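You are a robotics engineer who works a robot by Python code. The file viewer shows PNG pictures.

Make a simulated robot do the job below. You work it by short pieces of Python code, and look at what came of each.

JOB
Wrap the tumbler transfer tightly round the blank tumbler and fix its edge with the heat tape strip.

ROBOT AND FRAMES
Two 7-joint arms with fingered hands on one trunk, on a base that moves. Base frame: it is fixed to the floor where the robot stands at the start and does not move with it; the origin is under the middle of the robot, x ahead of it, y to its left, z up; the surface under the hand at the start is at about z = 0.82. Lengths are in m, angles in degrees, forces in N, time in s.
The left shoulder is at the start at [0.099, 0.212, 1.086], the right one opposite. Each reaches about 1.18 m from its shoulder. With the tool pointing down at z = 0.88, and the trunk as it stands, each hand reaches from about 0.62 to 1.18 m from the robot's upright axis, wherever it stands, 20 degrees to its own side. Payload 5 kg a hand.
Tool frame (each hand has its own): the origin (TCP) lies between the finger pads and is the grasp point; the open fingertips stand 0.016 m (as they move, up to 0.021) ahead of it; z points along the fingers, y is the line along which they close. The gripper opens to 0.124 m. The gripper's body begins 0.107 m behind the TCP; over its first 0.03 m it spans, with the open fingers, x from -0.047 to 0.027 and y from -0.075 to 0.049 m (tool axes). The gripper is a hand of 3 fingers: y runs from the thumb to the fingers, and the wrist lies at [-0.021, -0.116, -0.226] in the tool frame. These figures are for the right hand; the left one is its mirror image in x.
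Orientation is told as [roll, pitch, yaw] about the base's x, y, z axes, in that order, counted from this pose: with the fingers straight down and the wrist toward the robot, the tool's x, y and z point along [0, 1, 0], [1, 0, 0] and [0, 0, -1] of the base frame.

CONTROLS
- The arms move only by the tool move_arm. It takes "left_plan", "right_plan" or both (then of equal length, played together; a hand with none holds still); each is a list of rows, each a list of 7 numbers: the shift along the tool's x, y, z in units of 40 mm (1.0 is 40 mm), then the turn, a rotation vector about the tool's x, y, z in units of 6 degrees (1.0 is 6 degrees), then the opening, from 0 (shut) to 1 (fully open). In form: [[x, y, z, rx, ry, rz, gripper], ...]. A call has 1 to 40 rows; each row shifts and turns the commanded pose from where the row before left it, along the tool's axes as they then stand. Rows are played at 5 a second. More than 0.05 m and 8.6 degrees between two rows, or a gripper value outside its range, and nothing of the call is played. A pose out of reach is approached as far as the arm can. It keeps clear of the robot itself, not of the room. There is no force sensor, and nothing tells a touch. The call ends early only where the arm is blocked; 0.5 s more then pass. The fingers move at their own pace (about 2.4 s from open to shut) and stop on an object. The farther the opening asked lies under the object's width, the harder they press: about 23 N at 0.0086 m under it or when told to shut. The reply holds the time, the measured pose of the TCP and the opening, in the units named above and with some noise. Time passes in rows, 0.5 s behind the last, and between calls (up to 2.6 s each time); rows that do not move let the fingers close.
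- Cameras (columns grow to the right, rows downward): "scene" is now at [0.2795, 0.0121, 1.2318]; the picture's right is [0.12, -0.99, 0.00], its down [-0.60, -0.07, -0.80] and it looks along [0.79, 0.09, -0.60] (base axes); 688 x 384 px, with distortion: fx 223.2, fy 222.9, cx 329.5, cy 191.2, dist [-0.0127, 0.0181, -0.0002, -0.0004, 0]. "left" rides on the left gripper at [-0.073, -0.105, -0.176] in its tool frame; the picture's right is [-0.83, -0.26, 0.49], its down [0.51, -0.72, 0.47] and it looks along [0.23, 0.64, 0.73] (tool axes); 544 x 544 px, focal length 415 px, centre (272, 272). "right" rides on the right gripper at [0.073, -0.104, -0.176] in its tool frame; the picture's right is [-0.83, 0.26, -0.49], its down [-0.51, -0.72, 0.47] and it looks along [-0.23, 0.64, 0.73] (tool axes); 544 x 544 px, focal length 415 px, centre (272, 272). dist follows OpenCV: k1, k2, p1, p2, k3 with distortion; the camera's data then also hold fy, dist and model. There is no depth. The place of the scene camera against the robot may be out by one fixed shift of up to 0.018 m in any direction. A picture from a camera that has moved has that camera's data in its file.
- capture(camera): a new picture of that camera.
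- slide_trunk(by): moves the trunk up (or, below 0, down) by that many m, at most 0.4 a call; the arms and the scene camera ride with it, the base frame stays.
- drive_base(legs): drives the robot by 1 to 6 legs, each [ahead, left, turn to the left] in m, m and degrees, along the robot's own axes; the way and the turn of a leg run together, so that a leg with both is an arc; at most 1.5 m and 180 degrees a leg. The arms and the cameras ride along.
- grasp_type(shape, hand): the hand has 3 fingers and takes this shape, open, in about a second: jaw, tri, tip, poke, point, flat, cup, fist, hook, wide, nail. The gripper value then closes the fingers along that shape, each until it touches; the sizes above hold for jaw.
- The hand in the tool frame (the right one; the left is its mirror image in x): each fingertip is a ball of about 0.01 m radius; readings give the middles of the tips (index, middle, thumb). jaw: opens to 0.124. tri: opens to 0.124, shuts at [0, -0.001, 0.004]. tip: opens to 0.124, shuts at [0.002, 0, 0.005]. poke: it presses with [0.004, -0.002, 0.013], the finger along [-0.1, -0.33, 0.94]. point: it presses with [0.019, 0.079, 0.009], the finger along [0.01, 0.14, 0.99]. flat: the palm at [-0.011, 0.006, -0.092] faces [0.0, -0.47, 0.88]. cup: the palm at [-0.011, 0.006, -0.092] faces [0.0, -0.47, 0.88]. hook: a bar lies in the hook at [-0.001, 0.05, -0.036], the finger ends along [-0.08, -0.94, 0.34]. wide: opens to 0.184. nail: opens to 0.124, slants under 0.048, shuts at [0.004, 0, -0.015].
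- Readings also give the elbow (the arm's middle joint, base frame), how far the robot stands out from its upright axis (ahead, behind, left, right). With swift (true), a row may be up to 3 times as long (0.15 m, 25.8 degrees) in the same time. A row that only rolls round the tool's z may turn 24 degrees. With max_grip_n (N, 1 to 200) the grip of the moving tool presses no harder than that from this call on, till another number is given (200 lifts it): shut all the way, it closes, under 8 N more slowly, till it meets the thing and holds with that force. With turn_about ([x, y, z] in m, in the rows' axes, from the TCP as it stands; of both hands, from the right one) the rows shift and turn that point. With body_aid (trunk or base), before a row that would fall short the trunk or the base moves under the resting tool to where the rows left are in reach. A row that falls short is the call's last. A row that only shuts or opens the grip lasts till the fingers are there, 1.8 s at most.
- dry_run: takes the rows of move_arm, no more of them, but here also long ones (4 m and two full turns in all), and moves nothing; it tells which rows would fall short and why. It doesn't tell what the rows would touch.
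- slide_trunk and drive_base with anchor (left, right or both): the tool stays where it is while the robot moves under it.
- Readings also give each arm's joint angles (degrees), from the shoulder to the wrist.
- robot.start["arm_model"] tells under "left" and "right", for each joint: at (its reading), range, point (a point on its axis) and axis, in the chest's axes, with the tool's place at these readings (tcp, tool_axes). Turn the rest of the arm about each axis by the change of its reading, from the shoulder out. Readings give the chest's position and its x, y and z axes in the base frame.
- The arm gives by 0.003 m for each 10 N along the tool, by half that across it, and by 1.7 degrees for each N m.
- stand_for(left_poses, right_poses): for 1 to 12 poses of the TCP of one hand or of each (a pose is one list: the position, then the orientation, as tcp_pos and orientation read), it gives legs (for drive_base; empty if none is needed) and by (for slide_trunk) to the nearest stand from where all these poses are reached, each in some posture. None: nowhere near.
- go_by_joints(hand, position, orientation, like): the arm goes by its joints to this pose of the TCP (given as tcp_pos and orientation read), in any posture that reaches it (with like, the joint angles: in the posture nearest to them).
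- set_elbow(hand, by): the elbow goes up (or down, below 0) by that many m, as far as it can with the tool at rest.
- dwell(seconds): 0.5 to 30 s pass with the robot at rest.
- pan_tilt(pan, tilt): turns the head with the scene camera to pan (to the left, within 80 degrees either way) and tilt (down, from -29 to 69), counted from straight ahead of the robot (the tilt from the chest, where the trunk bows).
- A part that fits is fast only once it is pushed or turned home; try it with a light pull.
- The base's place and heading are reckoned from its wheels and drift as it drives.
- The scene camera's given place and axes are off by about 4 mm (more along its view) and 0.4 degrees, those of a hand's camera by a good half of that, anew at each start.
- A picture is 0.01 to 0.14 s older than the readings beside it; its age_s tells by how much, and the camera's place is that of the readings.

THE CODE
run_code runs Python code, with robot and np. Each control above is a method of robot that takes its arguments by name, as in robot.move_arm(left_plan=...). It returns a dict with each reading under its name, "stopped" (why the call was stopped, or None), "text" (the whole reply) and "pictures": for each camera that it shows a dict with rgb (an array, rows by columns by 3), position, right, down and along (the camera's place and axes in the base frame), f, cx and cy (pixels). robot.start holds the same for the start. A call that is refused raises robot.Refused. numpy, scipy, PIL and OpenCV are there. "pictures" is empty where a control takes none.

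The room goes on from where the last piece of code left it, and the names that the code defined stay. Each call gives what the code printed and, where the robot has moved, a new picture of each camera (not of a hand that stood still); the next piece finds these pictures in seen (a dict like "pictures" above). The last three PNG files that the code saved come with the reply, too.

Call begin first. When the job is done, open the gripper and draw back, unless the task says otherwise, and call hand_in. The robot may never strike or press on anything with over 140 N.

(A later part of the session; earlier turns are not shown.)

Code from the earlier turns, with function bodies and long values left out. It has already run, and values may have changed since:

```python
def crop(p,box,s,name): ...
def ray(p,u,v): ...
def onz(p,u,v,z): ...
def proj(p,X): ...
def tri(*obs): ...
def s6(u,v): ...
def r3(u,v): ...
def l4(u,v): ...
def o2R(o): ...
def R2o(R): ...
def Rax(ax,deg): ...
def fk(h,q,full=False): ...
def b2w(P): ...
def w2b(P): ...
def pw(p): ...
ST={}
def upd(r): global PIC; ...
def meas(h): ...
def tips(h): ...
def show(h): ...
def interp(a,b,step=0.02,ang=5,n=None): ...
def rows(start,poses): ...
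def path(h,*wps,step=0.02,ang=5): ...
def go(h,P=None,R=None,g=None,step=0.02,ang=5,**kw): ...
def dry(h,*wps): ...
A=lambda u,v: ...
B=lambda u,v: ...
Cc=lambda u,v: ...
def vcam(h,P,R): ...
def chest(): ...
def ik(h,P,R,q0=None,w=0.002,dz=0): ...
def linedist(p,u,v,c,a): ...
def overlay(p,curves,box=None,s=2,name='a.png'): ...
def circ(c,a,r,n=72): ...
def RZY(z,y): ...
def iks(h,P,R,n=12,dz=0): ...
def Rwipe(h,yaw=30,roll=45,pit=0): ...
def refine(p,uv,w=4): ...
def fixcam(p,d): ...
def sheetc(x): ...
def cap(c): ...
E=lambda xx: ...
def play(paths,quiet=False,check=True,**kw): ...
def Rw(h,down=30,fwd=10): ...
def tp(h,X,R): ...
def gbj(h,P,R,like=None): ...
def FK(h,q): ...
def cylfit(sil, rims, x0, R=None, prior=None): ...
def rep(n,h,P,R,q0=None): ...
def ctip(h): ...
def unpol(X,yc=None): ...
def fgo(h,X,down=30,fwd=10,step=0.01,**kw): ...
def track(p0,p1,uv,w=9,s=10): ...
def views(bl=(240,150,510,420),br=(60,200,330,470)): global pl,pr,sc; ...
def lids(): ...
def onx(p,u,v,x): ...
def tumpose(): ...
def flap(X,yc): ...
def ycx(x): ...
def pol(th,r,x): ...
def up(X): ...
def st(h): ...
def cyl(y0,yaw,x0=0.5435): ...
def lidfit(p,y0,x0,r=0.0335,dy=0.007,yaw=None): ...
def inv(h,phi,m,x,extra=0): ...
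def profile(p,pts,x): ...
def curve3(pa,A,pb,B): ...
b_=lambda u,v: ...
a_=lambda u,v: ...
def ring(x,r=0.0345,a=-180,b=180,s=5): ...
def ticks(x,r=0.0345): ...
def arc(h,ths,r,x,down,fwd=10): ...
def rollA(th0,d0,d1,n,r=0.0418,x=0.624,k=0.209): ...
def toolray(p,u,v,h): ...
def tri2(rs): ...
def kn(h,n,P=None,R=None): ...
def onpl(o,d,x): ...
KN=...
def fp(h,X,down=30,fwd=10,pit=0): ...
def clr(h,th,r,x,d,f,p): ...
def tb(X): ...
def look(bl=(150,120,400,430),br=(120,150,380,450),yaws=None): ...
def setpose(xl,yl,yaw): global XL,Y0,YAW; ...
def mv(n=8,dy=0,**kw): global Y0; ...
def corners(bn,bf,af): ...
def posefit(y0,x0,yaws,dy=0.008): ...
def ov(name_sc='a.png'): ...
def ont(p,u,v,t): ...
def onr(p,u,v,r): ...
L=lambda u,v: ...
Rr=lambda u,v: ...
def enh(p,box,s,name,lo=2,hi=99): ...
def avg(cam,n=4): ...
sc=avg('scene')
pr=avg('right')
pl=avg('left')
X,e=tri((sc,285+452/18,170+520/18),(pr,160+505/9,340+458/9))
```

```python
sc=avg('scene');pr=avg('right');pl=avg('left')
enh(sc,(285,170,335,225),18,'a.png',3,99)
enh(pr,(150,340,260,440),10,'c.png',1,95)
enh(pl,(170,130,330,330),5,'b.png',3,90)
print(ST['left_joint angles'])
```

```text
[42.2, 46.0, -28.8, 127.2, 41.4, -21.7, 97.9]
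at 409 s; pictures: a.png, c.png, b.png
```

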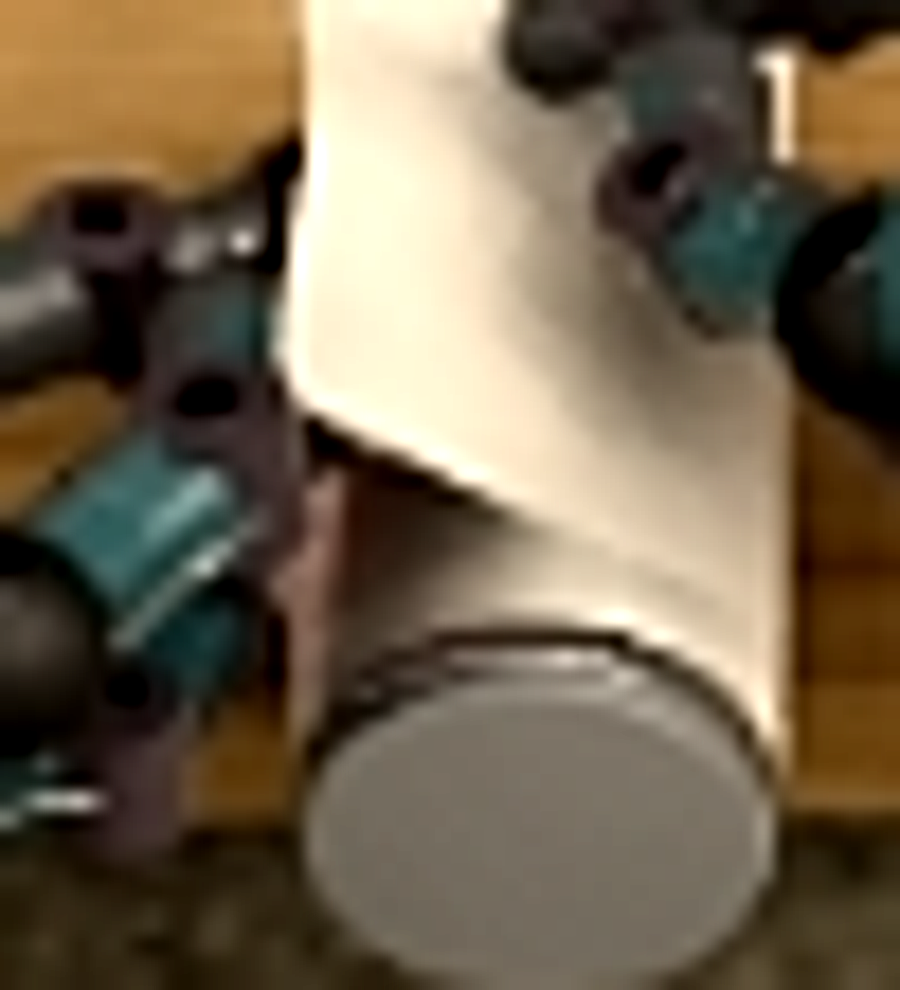

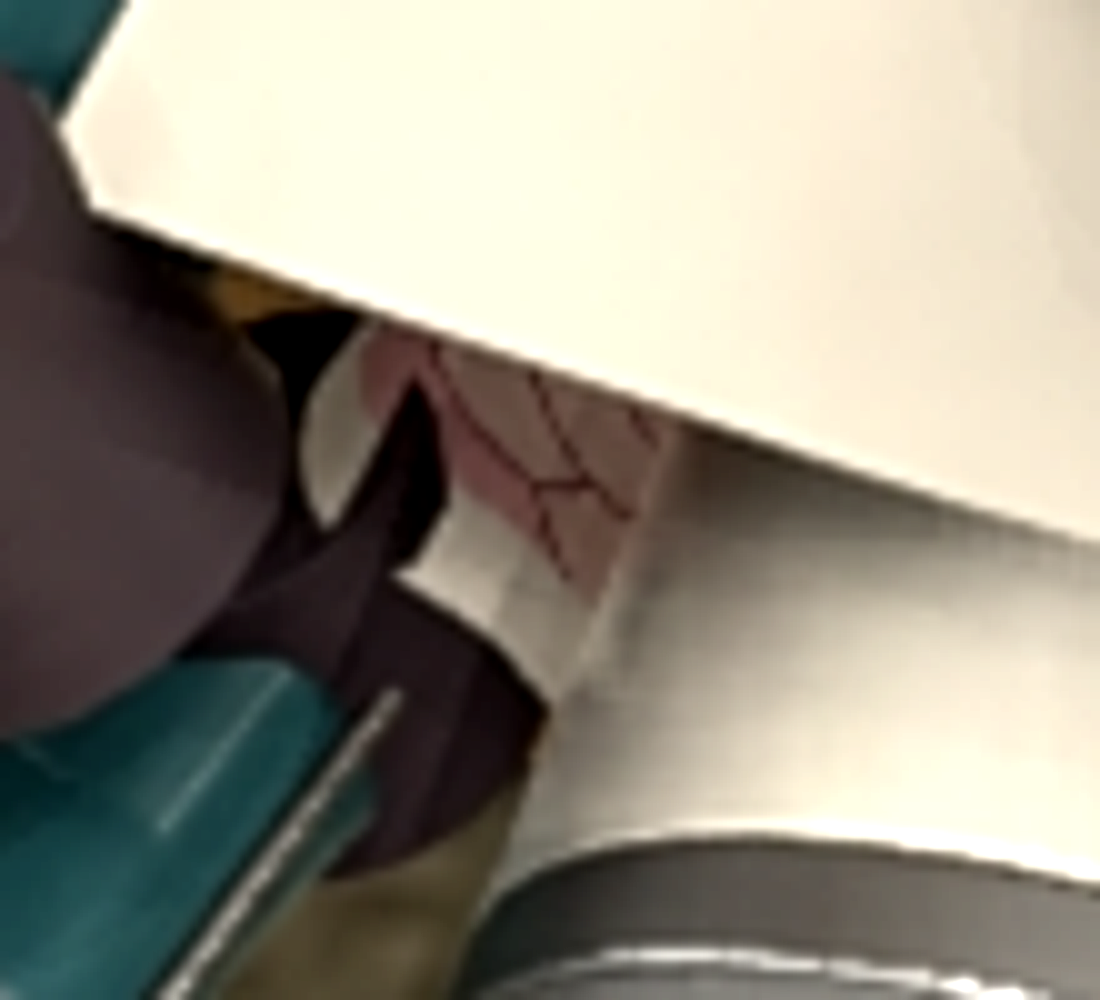

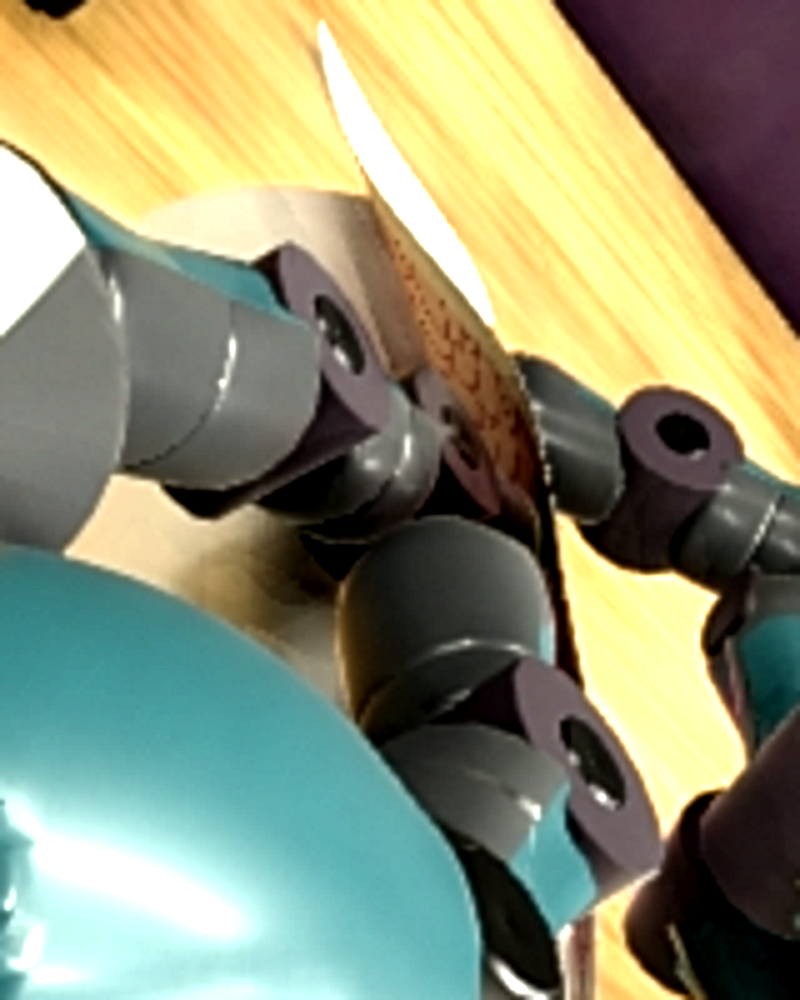

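```python
mv(10,left=(-30,0.047,0.611,6,-10,8))
look((150,70,440,470),(60,100,400,520))
```

```text
left cmd (-30.0, 0.047, 0.611) meas (-31.4, 0.0478, 0.6126) tip [-0.0186, 0.0782, -0.0005] q4,6 118.2 15.1
right cmd (-4.0, 0.0408, 0.656) meas (-1.9, 0.0422, 0.6562) tip [0.0181, 0.0777, -0.0003] q4,6 124.3 -53.4
L lid was 0.118 now score,x,y,yaw (0.162, 0.527, 0.1206, 0.5)
R lid was 0.118 now score,x,y,yaw (0.118, 0.5245, 0.1174, 2.5)
at 411 s; pictures: scene, right, left, a.png, b.png, c.png
```

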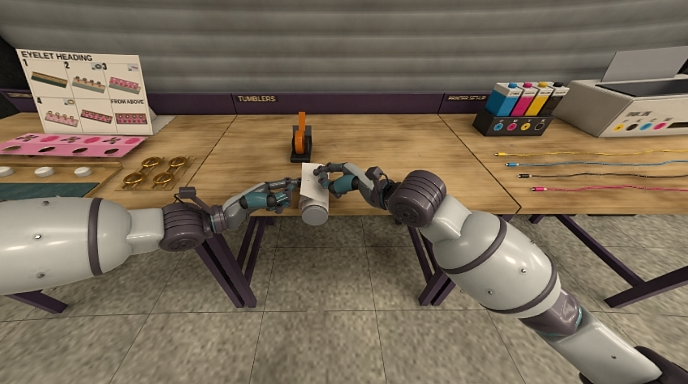

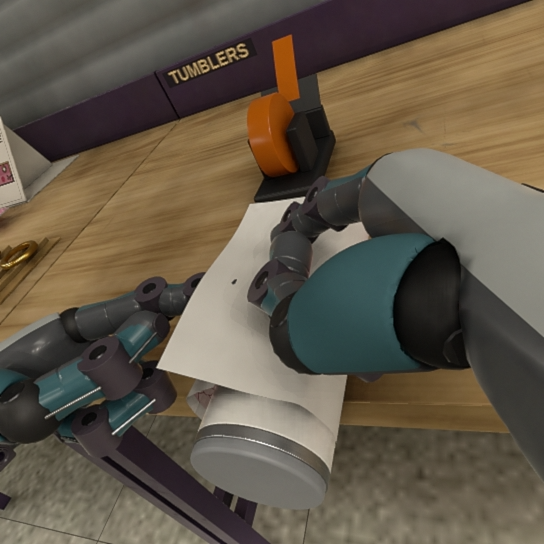

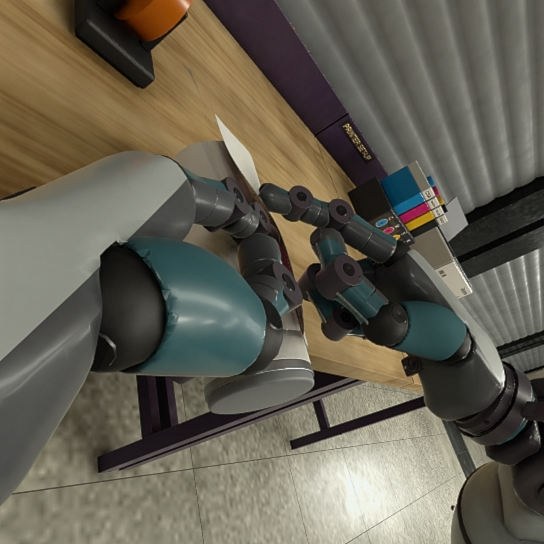

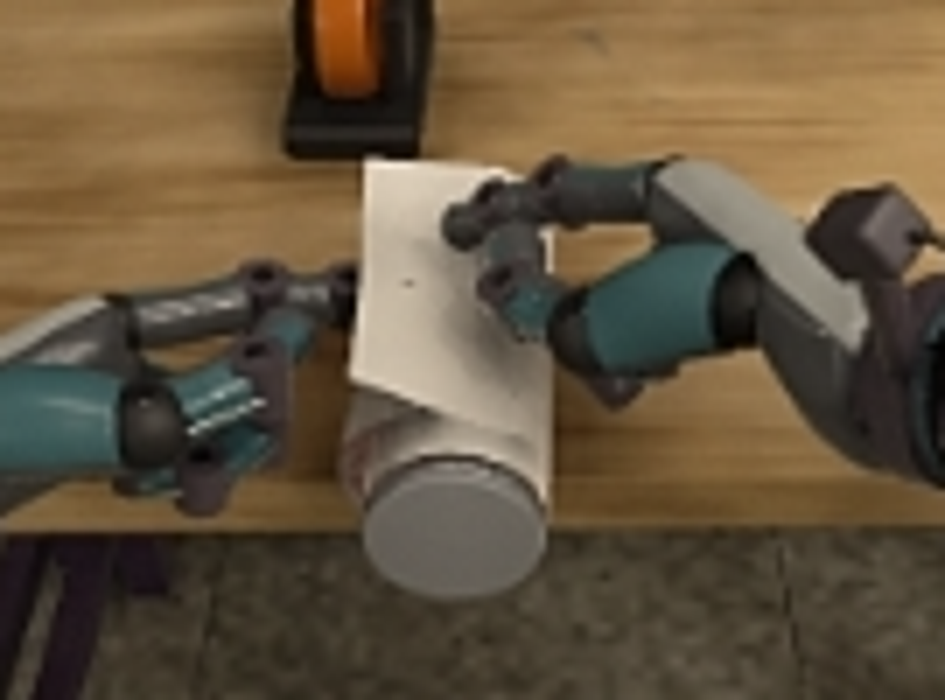

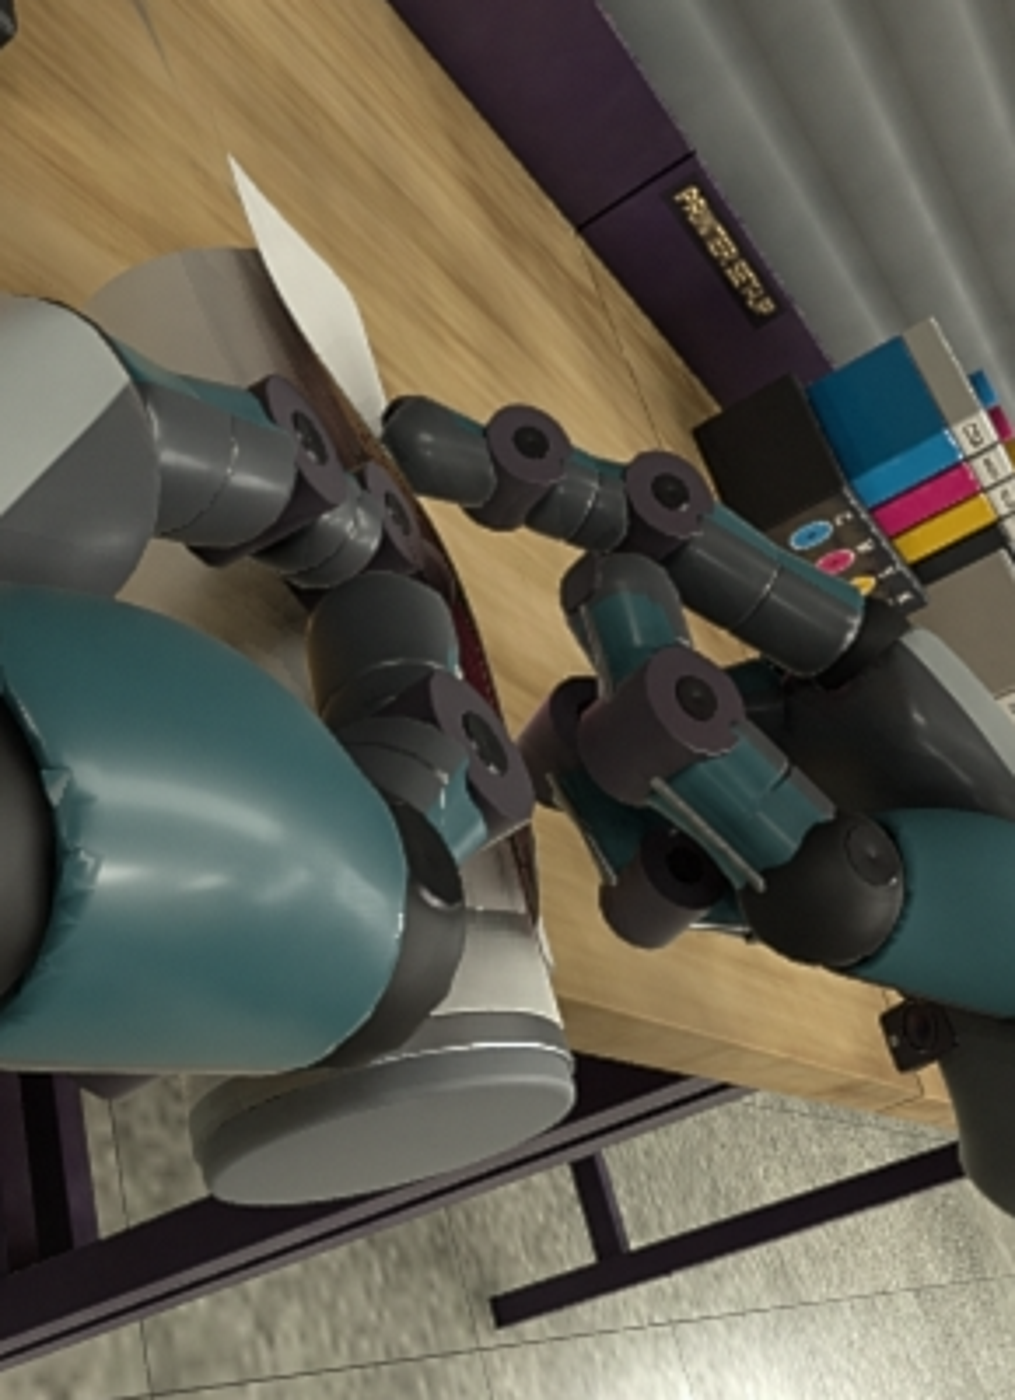

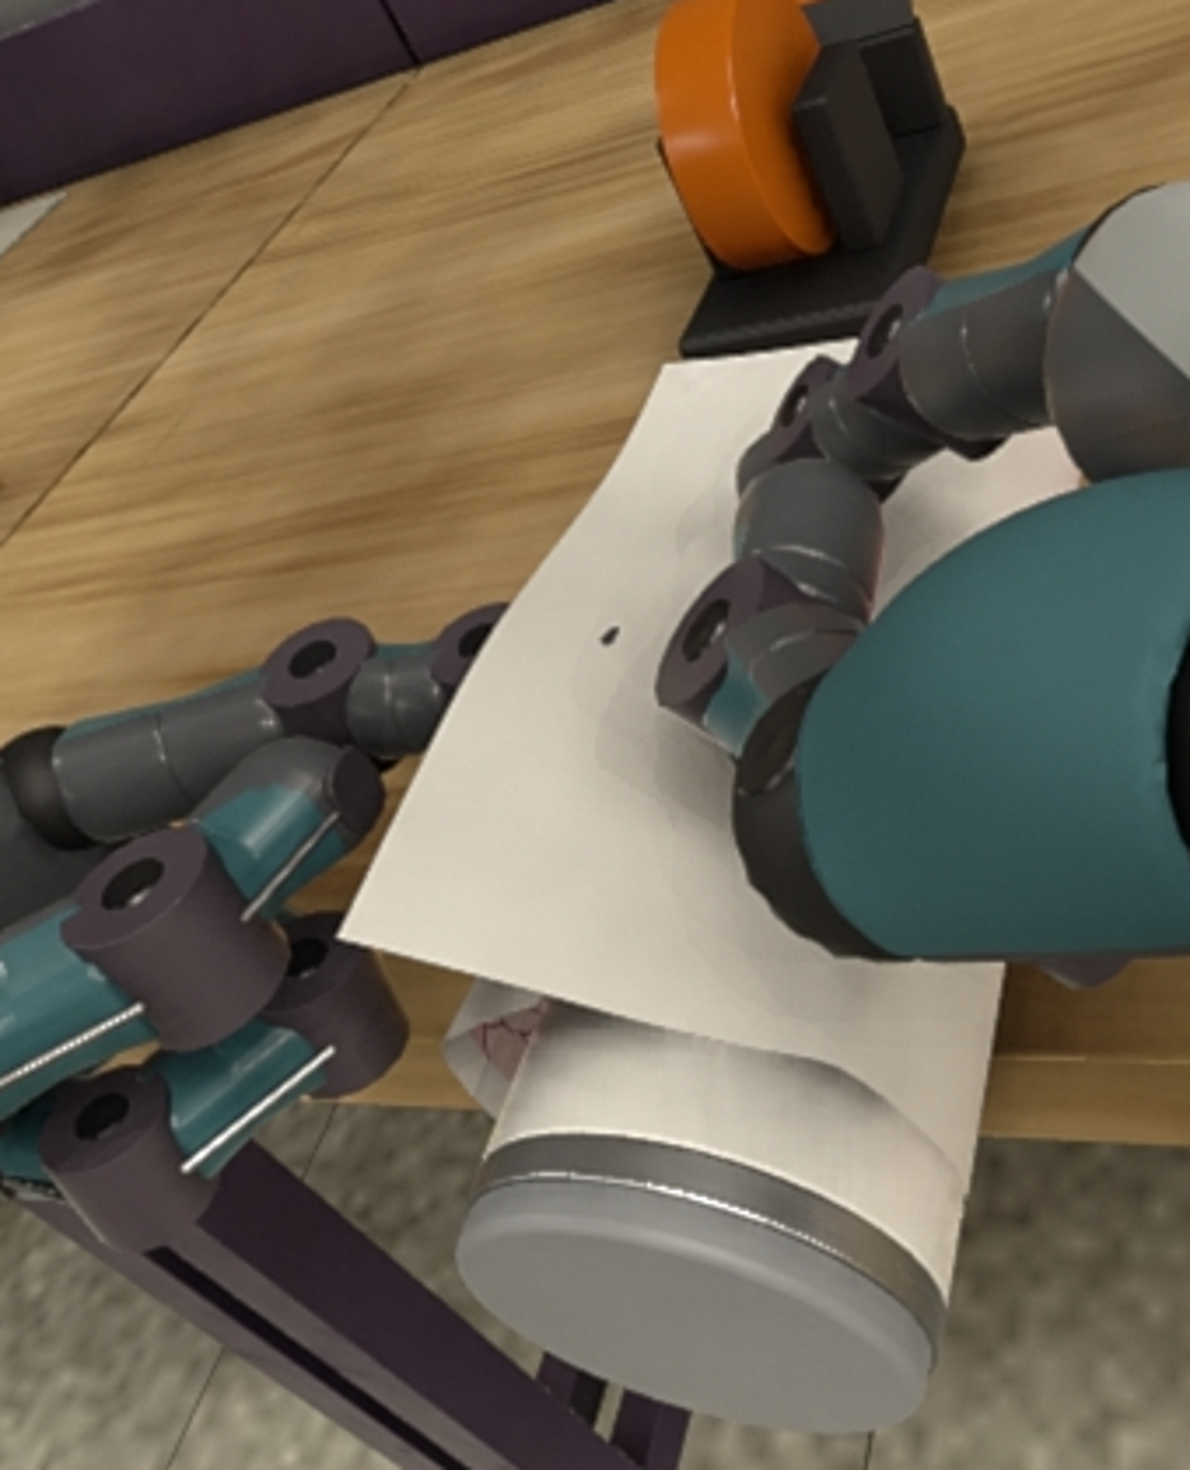

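```python
clr('left',-60,0.050,0.611,8,-10,8)
mv(10,left=(-60,0.051,0.611,8,-10,8))
look((150,70,440,470),(60,100,400,520))
```

```text
left (-60, 0.611, 8, -10, 8) ['PIP th -89.5 r 0.0942 t 0.0456 z0.856', 'thumb th -64.8 r 0.0902 t 0.0532 z0.893']
left cmd (-60.0, 0.051, 0.611) meas (-61.3, 0.0514, 0.6121) tip [-0.0186, 0.0782, -0.0005] q4,6 116.8 16.9
right cmd (-4.0, 0.0408, 0.656) meas (-3.4, 0.0422, 0.657) tip [0.019, 0.0782, 0.0004] q4,6 124.3 -53.5
L lid was 0.118 now score,x,y,yaw (0.158, 0.5275, 0.1226, -1.5)
R lid was 0.118 now score,x,y,yaw (0.122, 0.5235, 0.1222, 2.5)
at 414 s; pictures: scene, right, left, a.png, b.png, c.png
```

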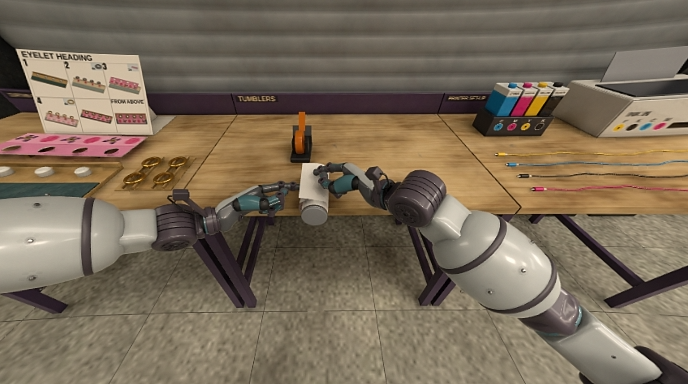

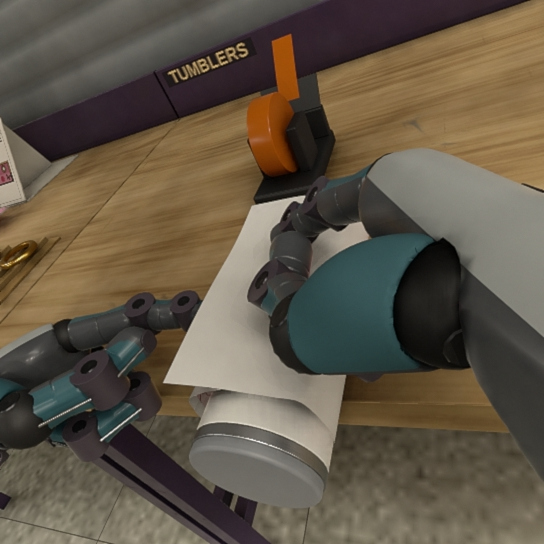

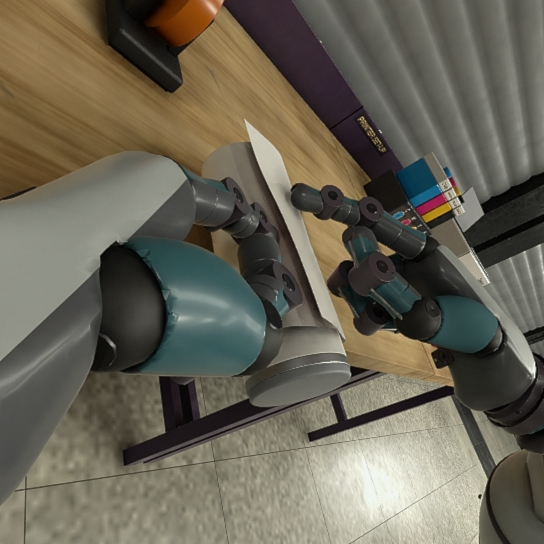

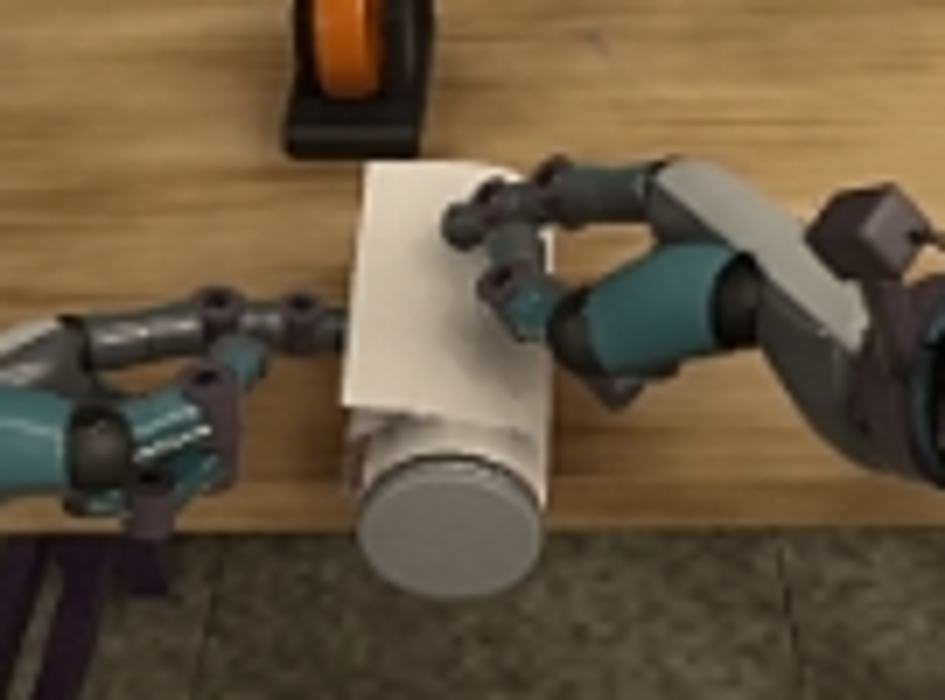

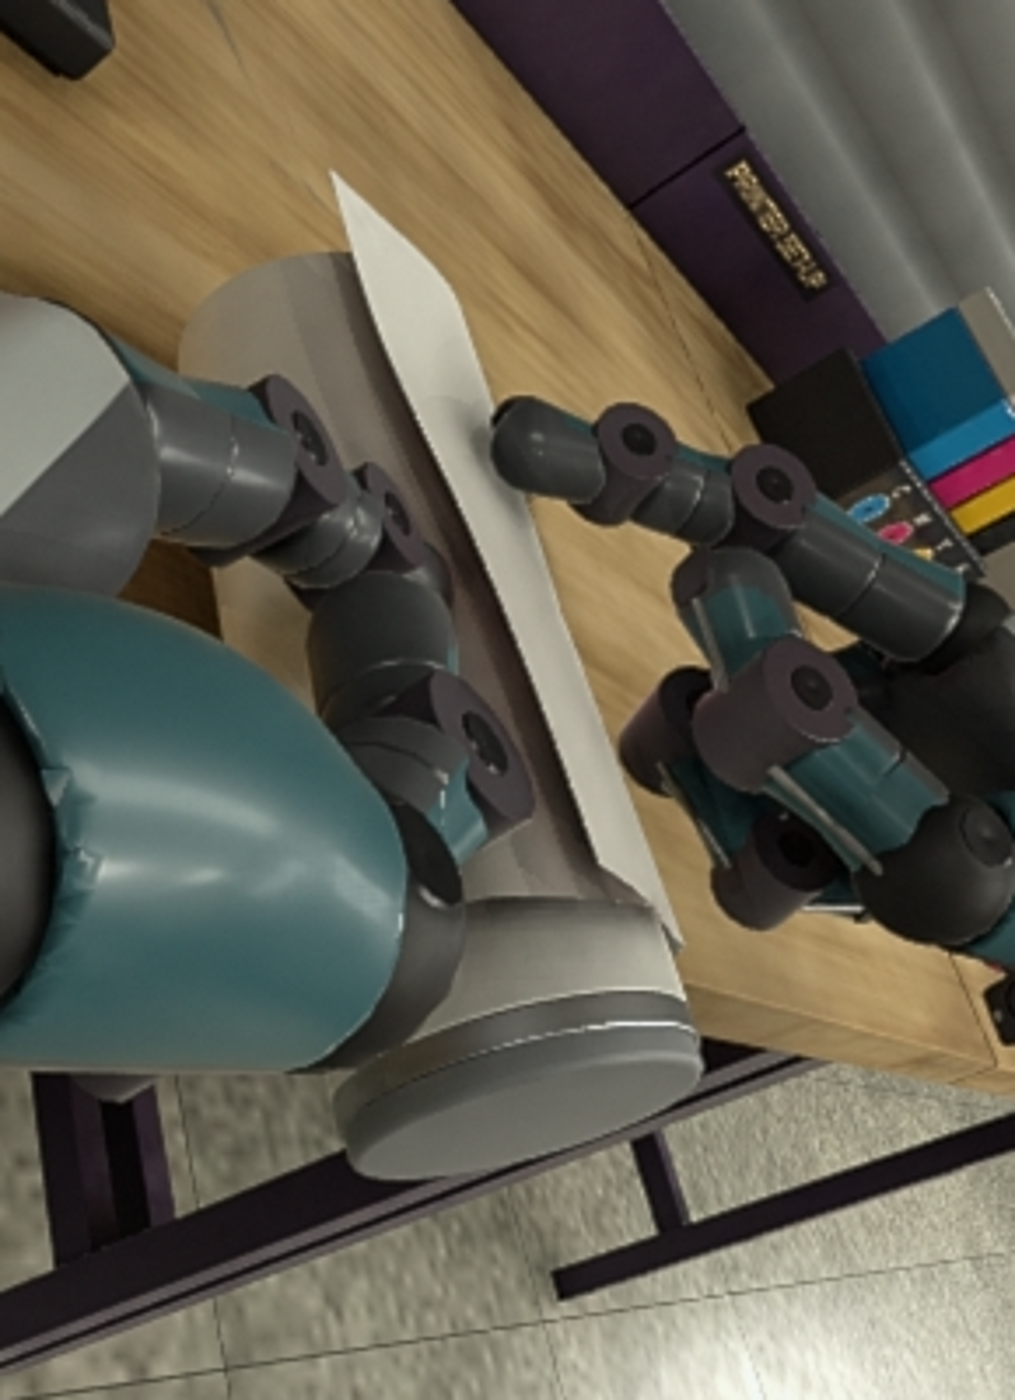

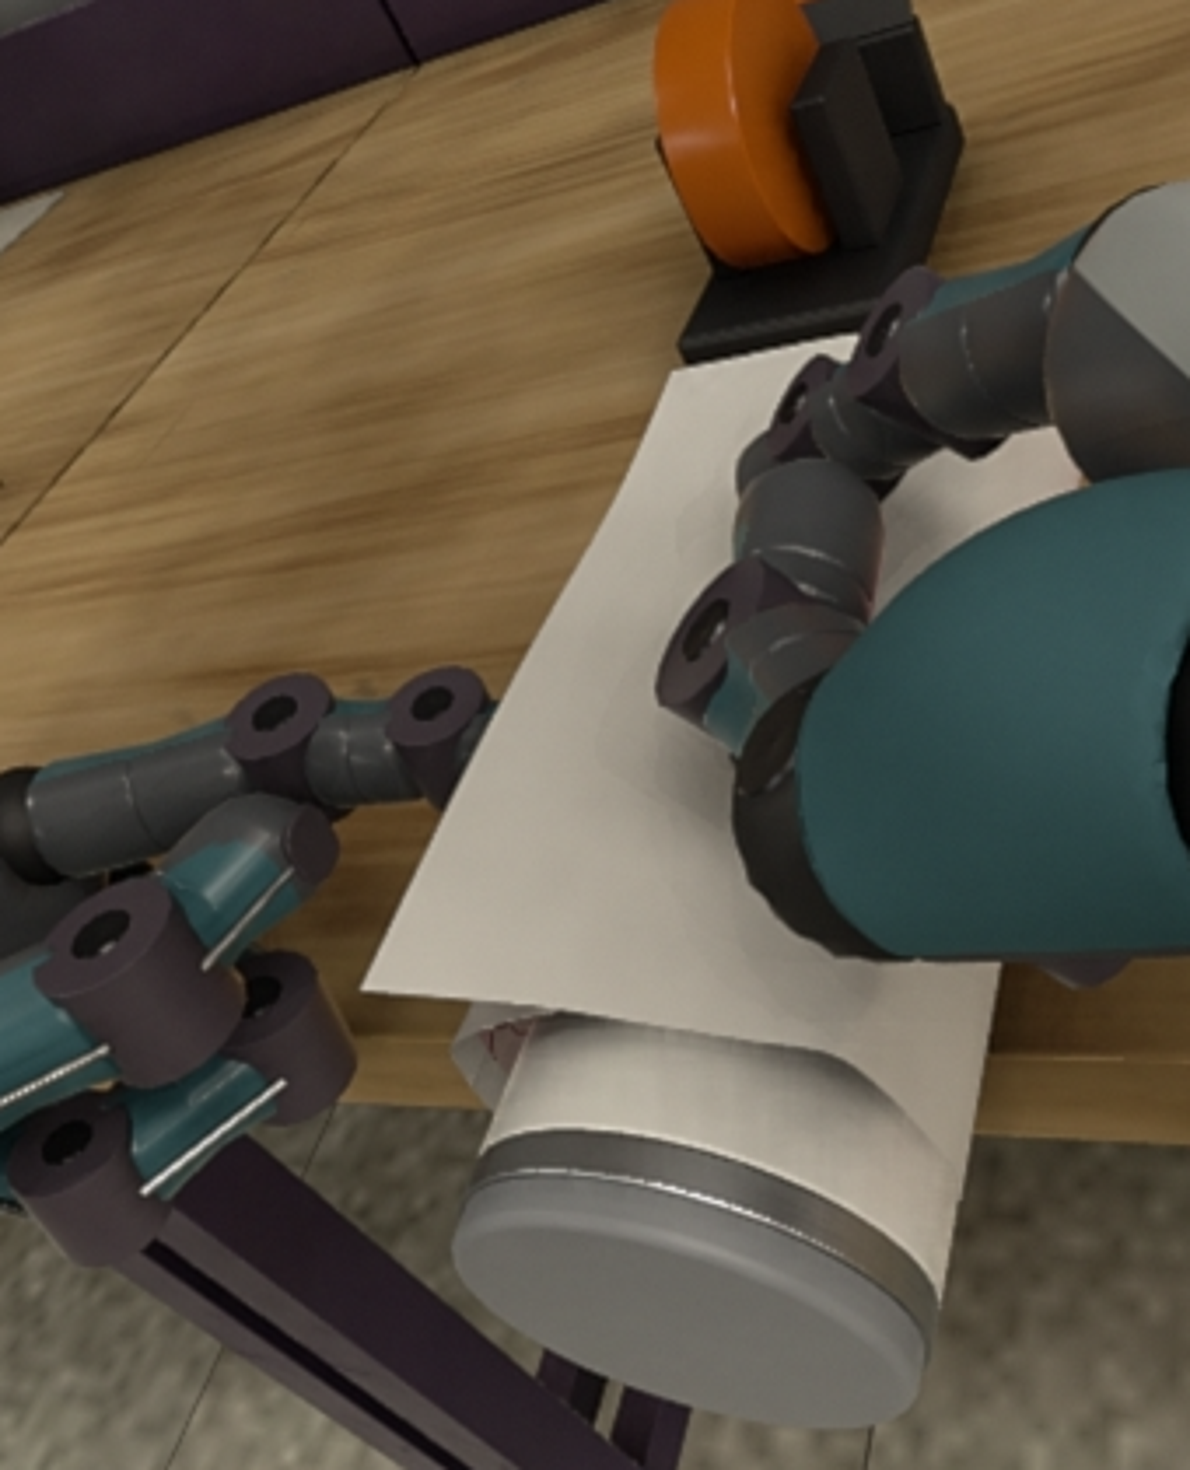

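```python
mv(8,left=(-72,0.075,0.611,10,-10,8))
look((170,70,460,470),(60,100,400,520))
```

```text
left cmd (-72.0, 0.075, 0.611) meas (-72.1, 0.0765, 0.6128) tip [-0.0186, 0.0782, -0.0005] q4,6 116.2 18.5
right cmd (-4.0, 0.0408, 0.656) meas (-3.2, 0.0422, 0.6569) tip [0.019, 0.0782, 0.0004] q4,6 124.3 -53.5
L lid was 0.118 now score,x,y,yaw (0.142, 0.5315, 0.1246, -1.5)
R lid was 0.118 now score,x,y,yaw (0.13, 0.528, 0.1218, 0.5)
at 418 s; pictures: scene, right, left, a.png, b.png, c.png
```

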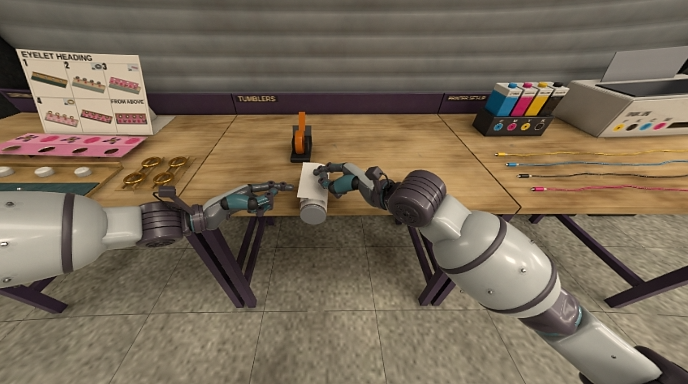

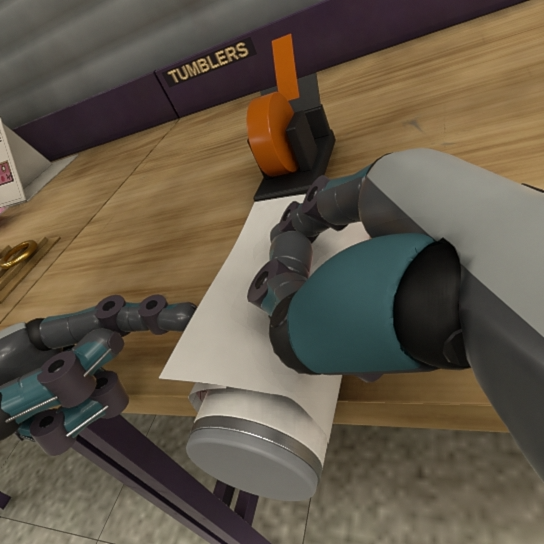

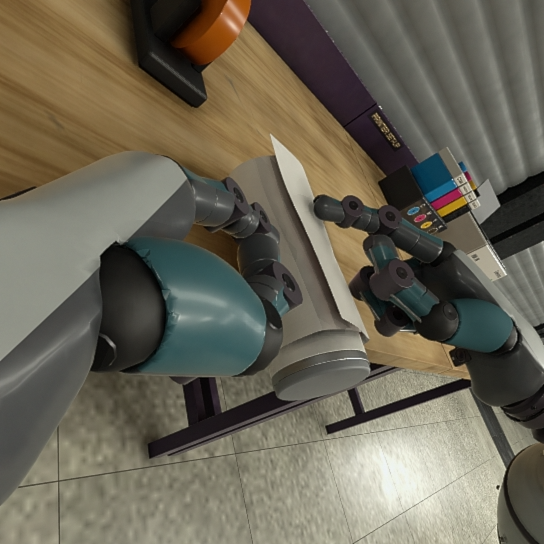

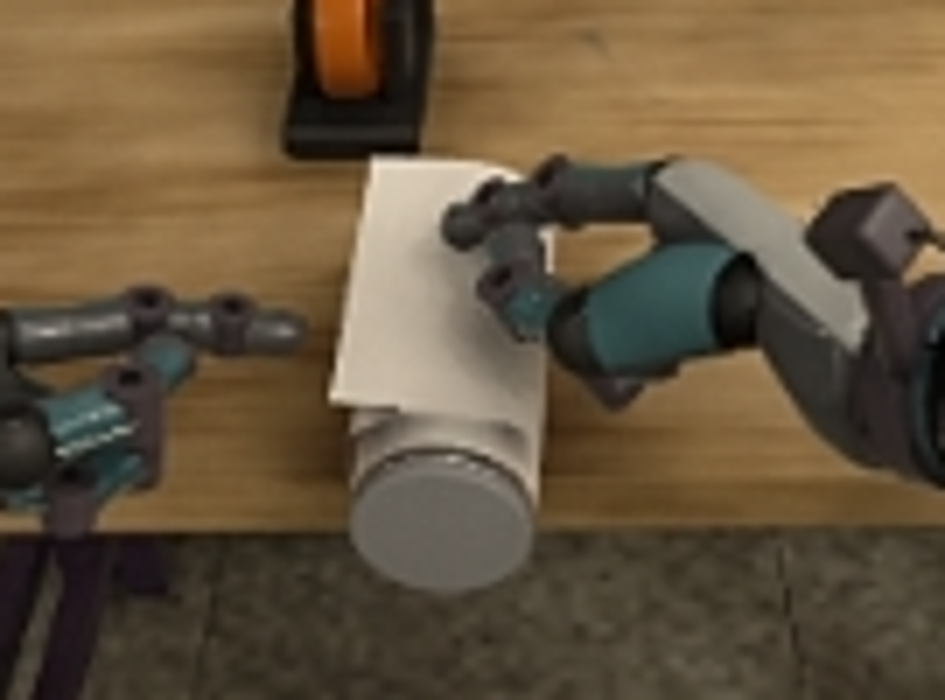

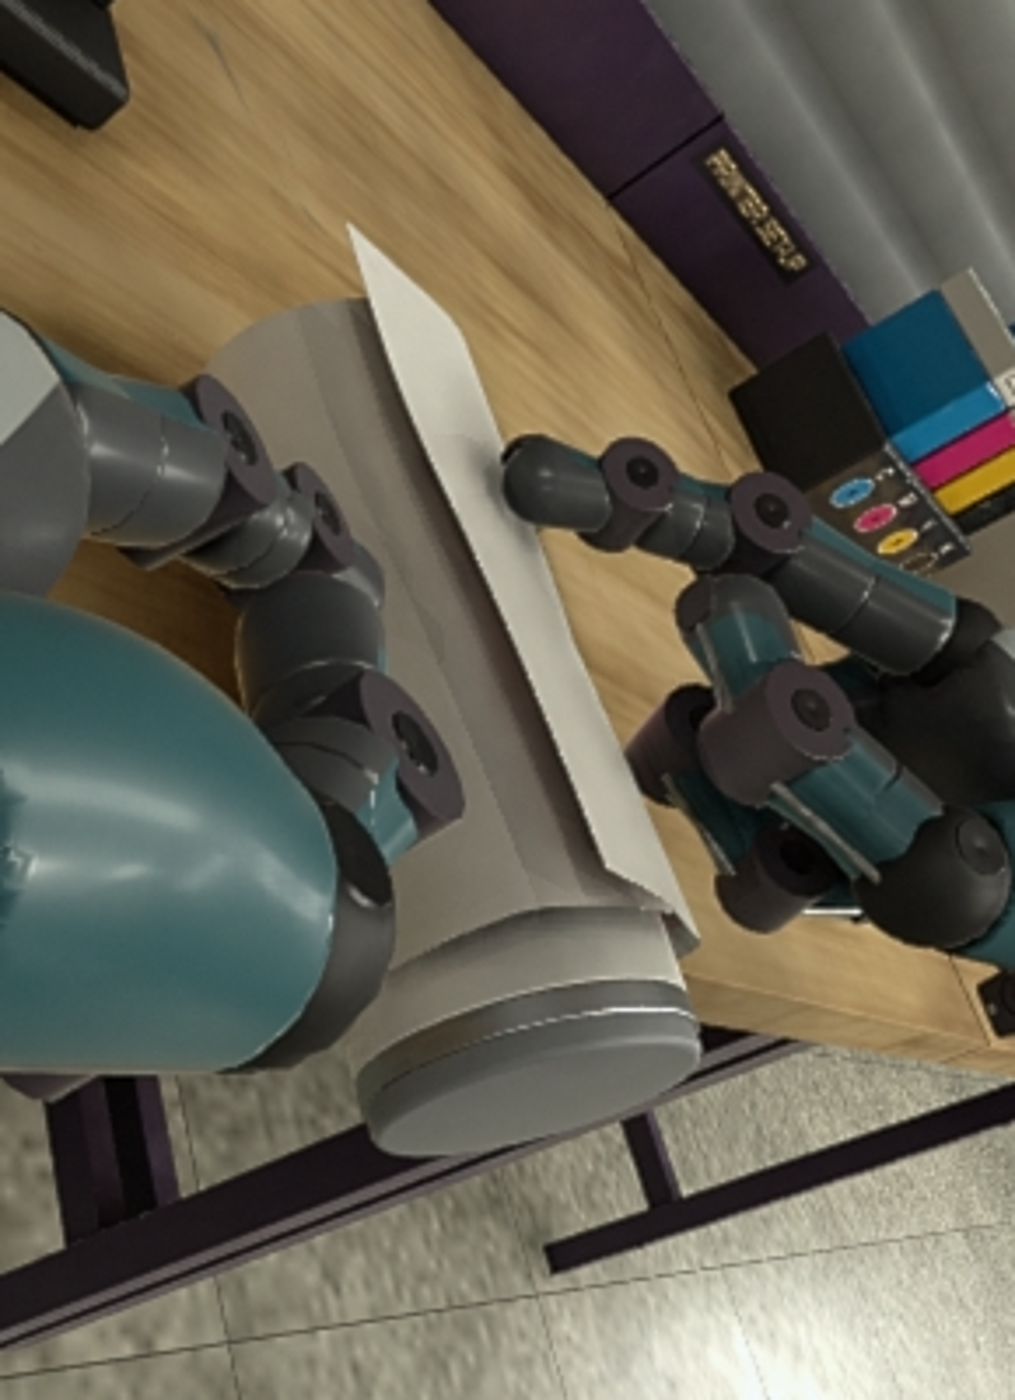

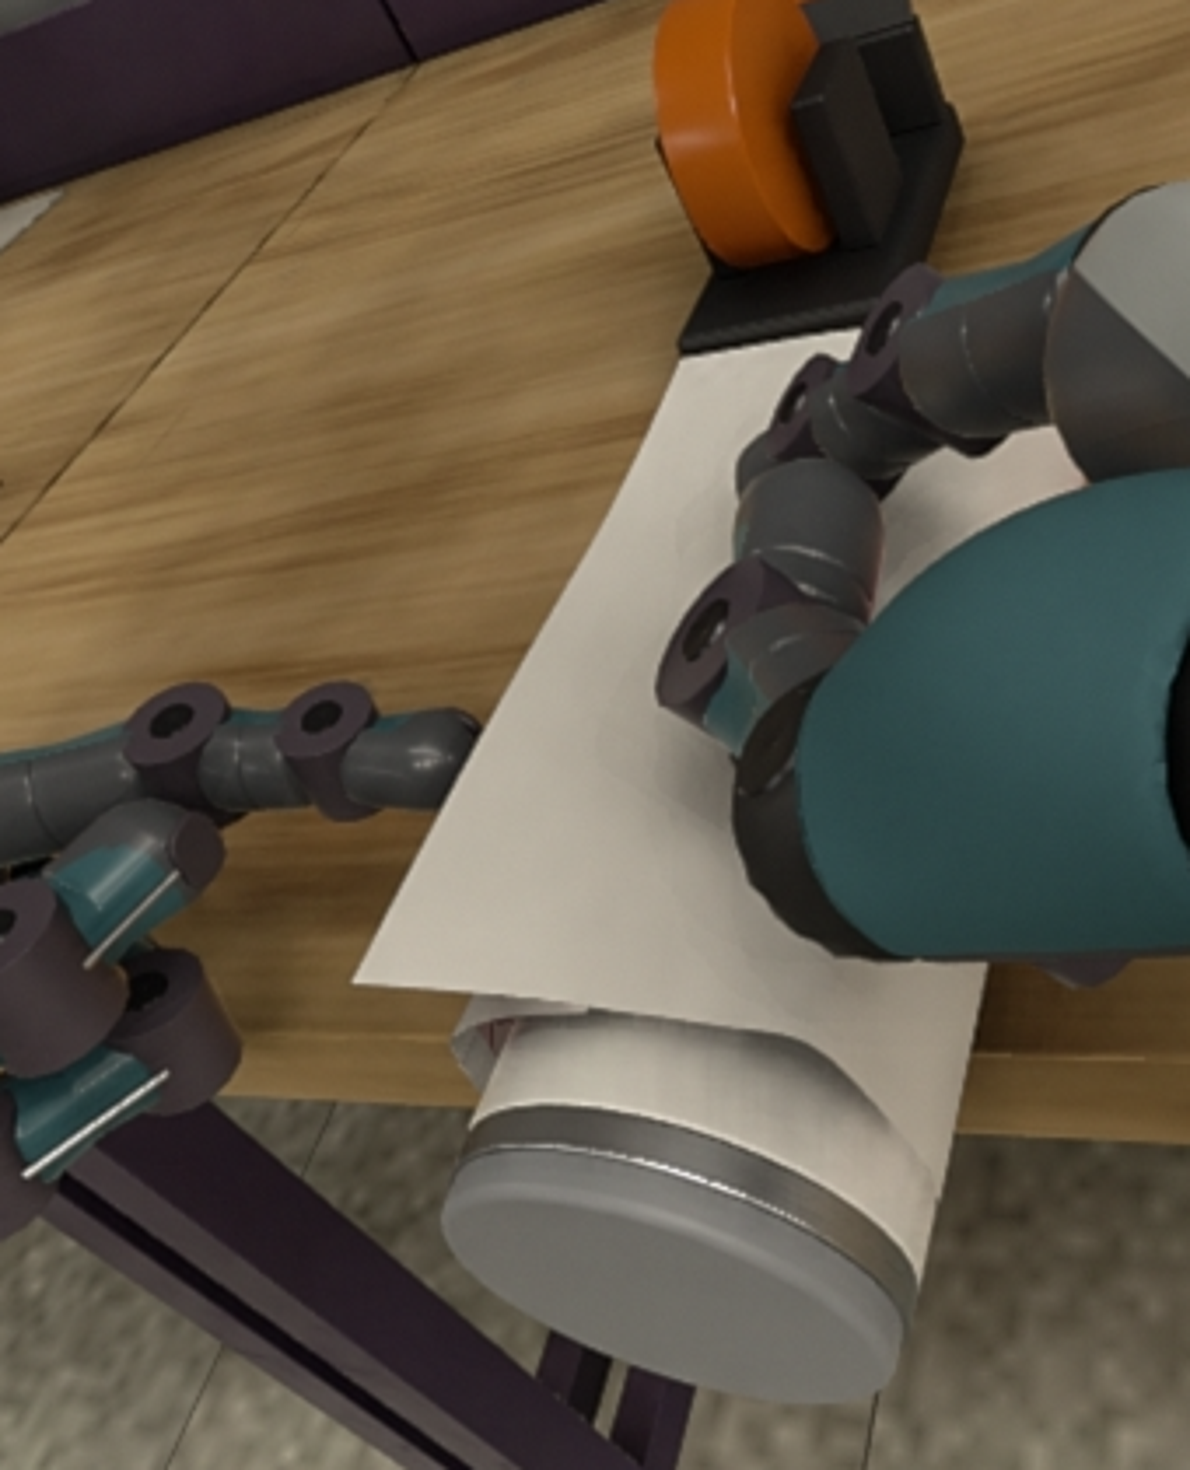

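```python
sc=avg('scene');pr=avg('right');pl=avg('left')
enh(sc,(285,155,340,230),14,'a.png',3,99)
enh(pr,(150,360,350,470),6,'c.png',5,99)
enh(pl,(260,290,390,410),8,'b.png',3,99)
```

```text
at 421 s; pictures: a.png, c.png, b.png
```

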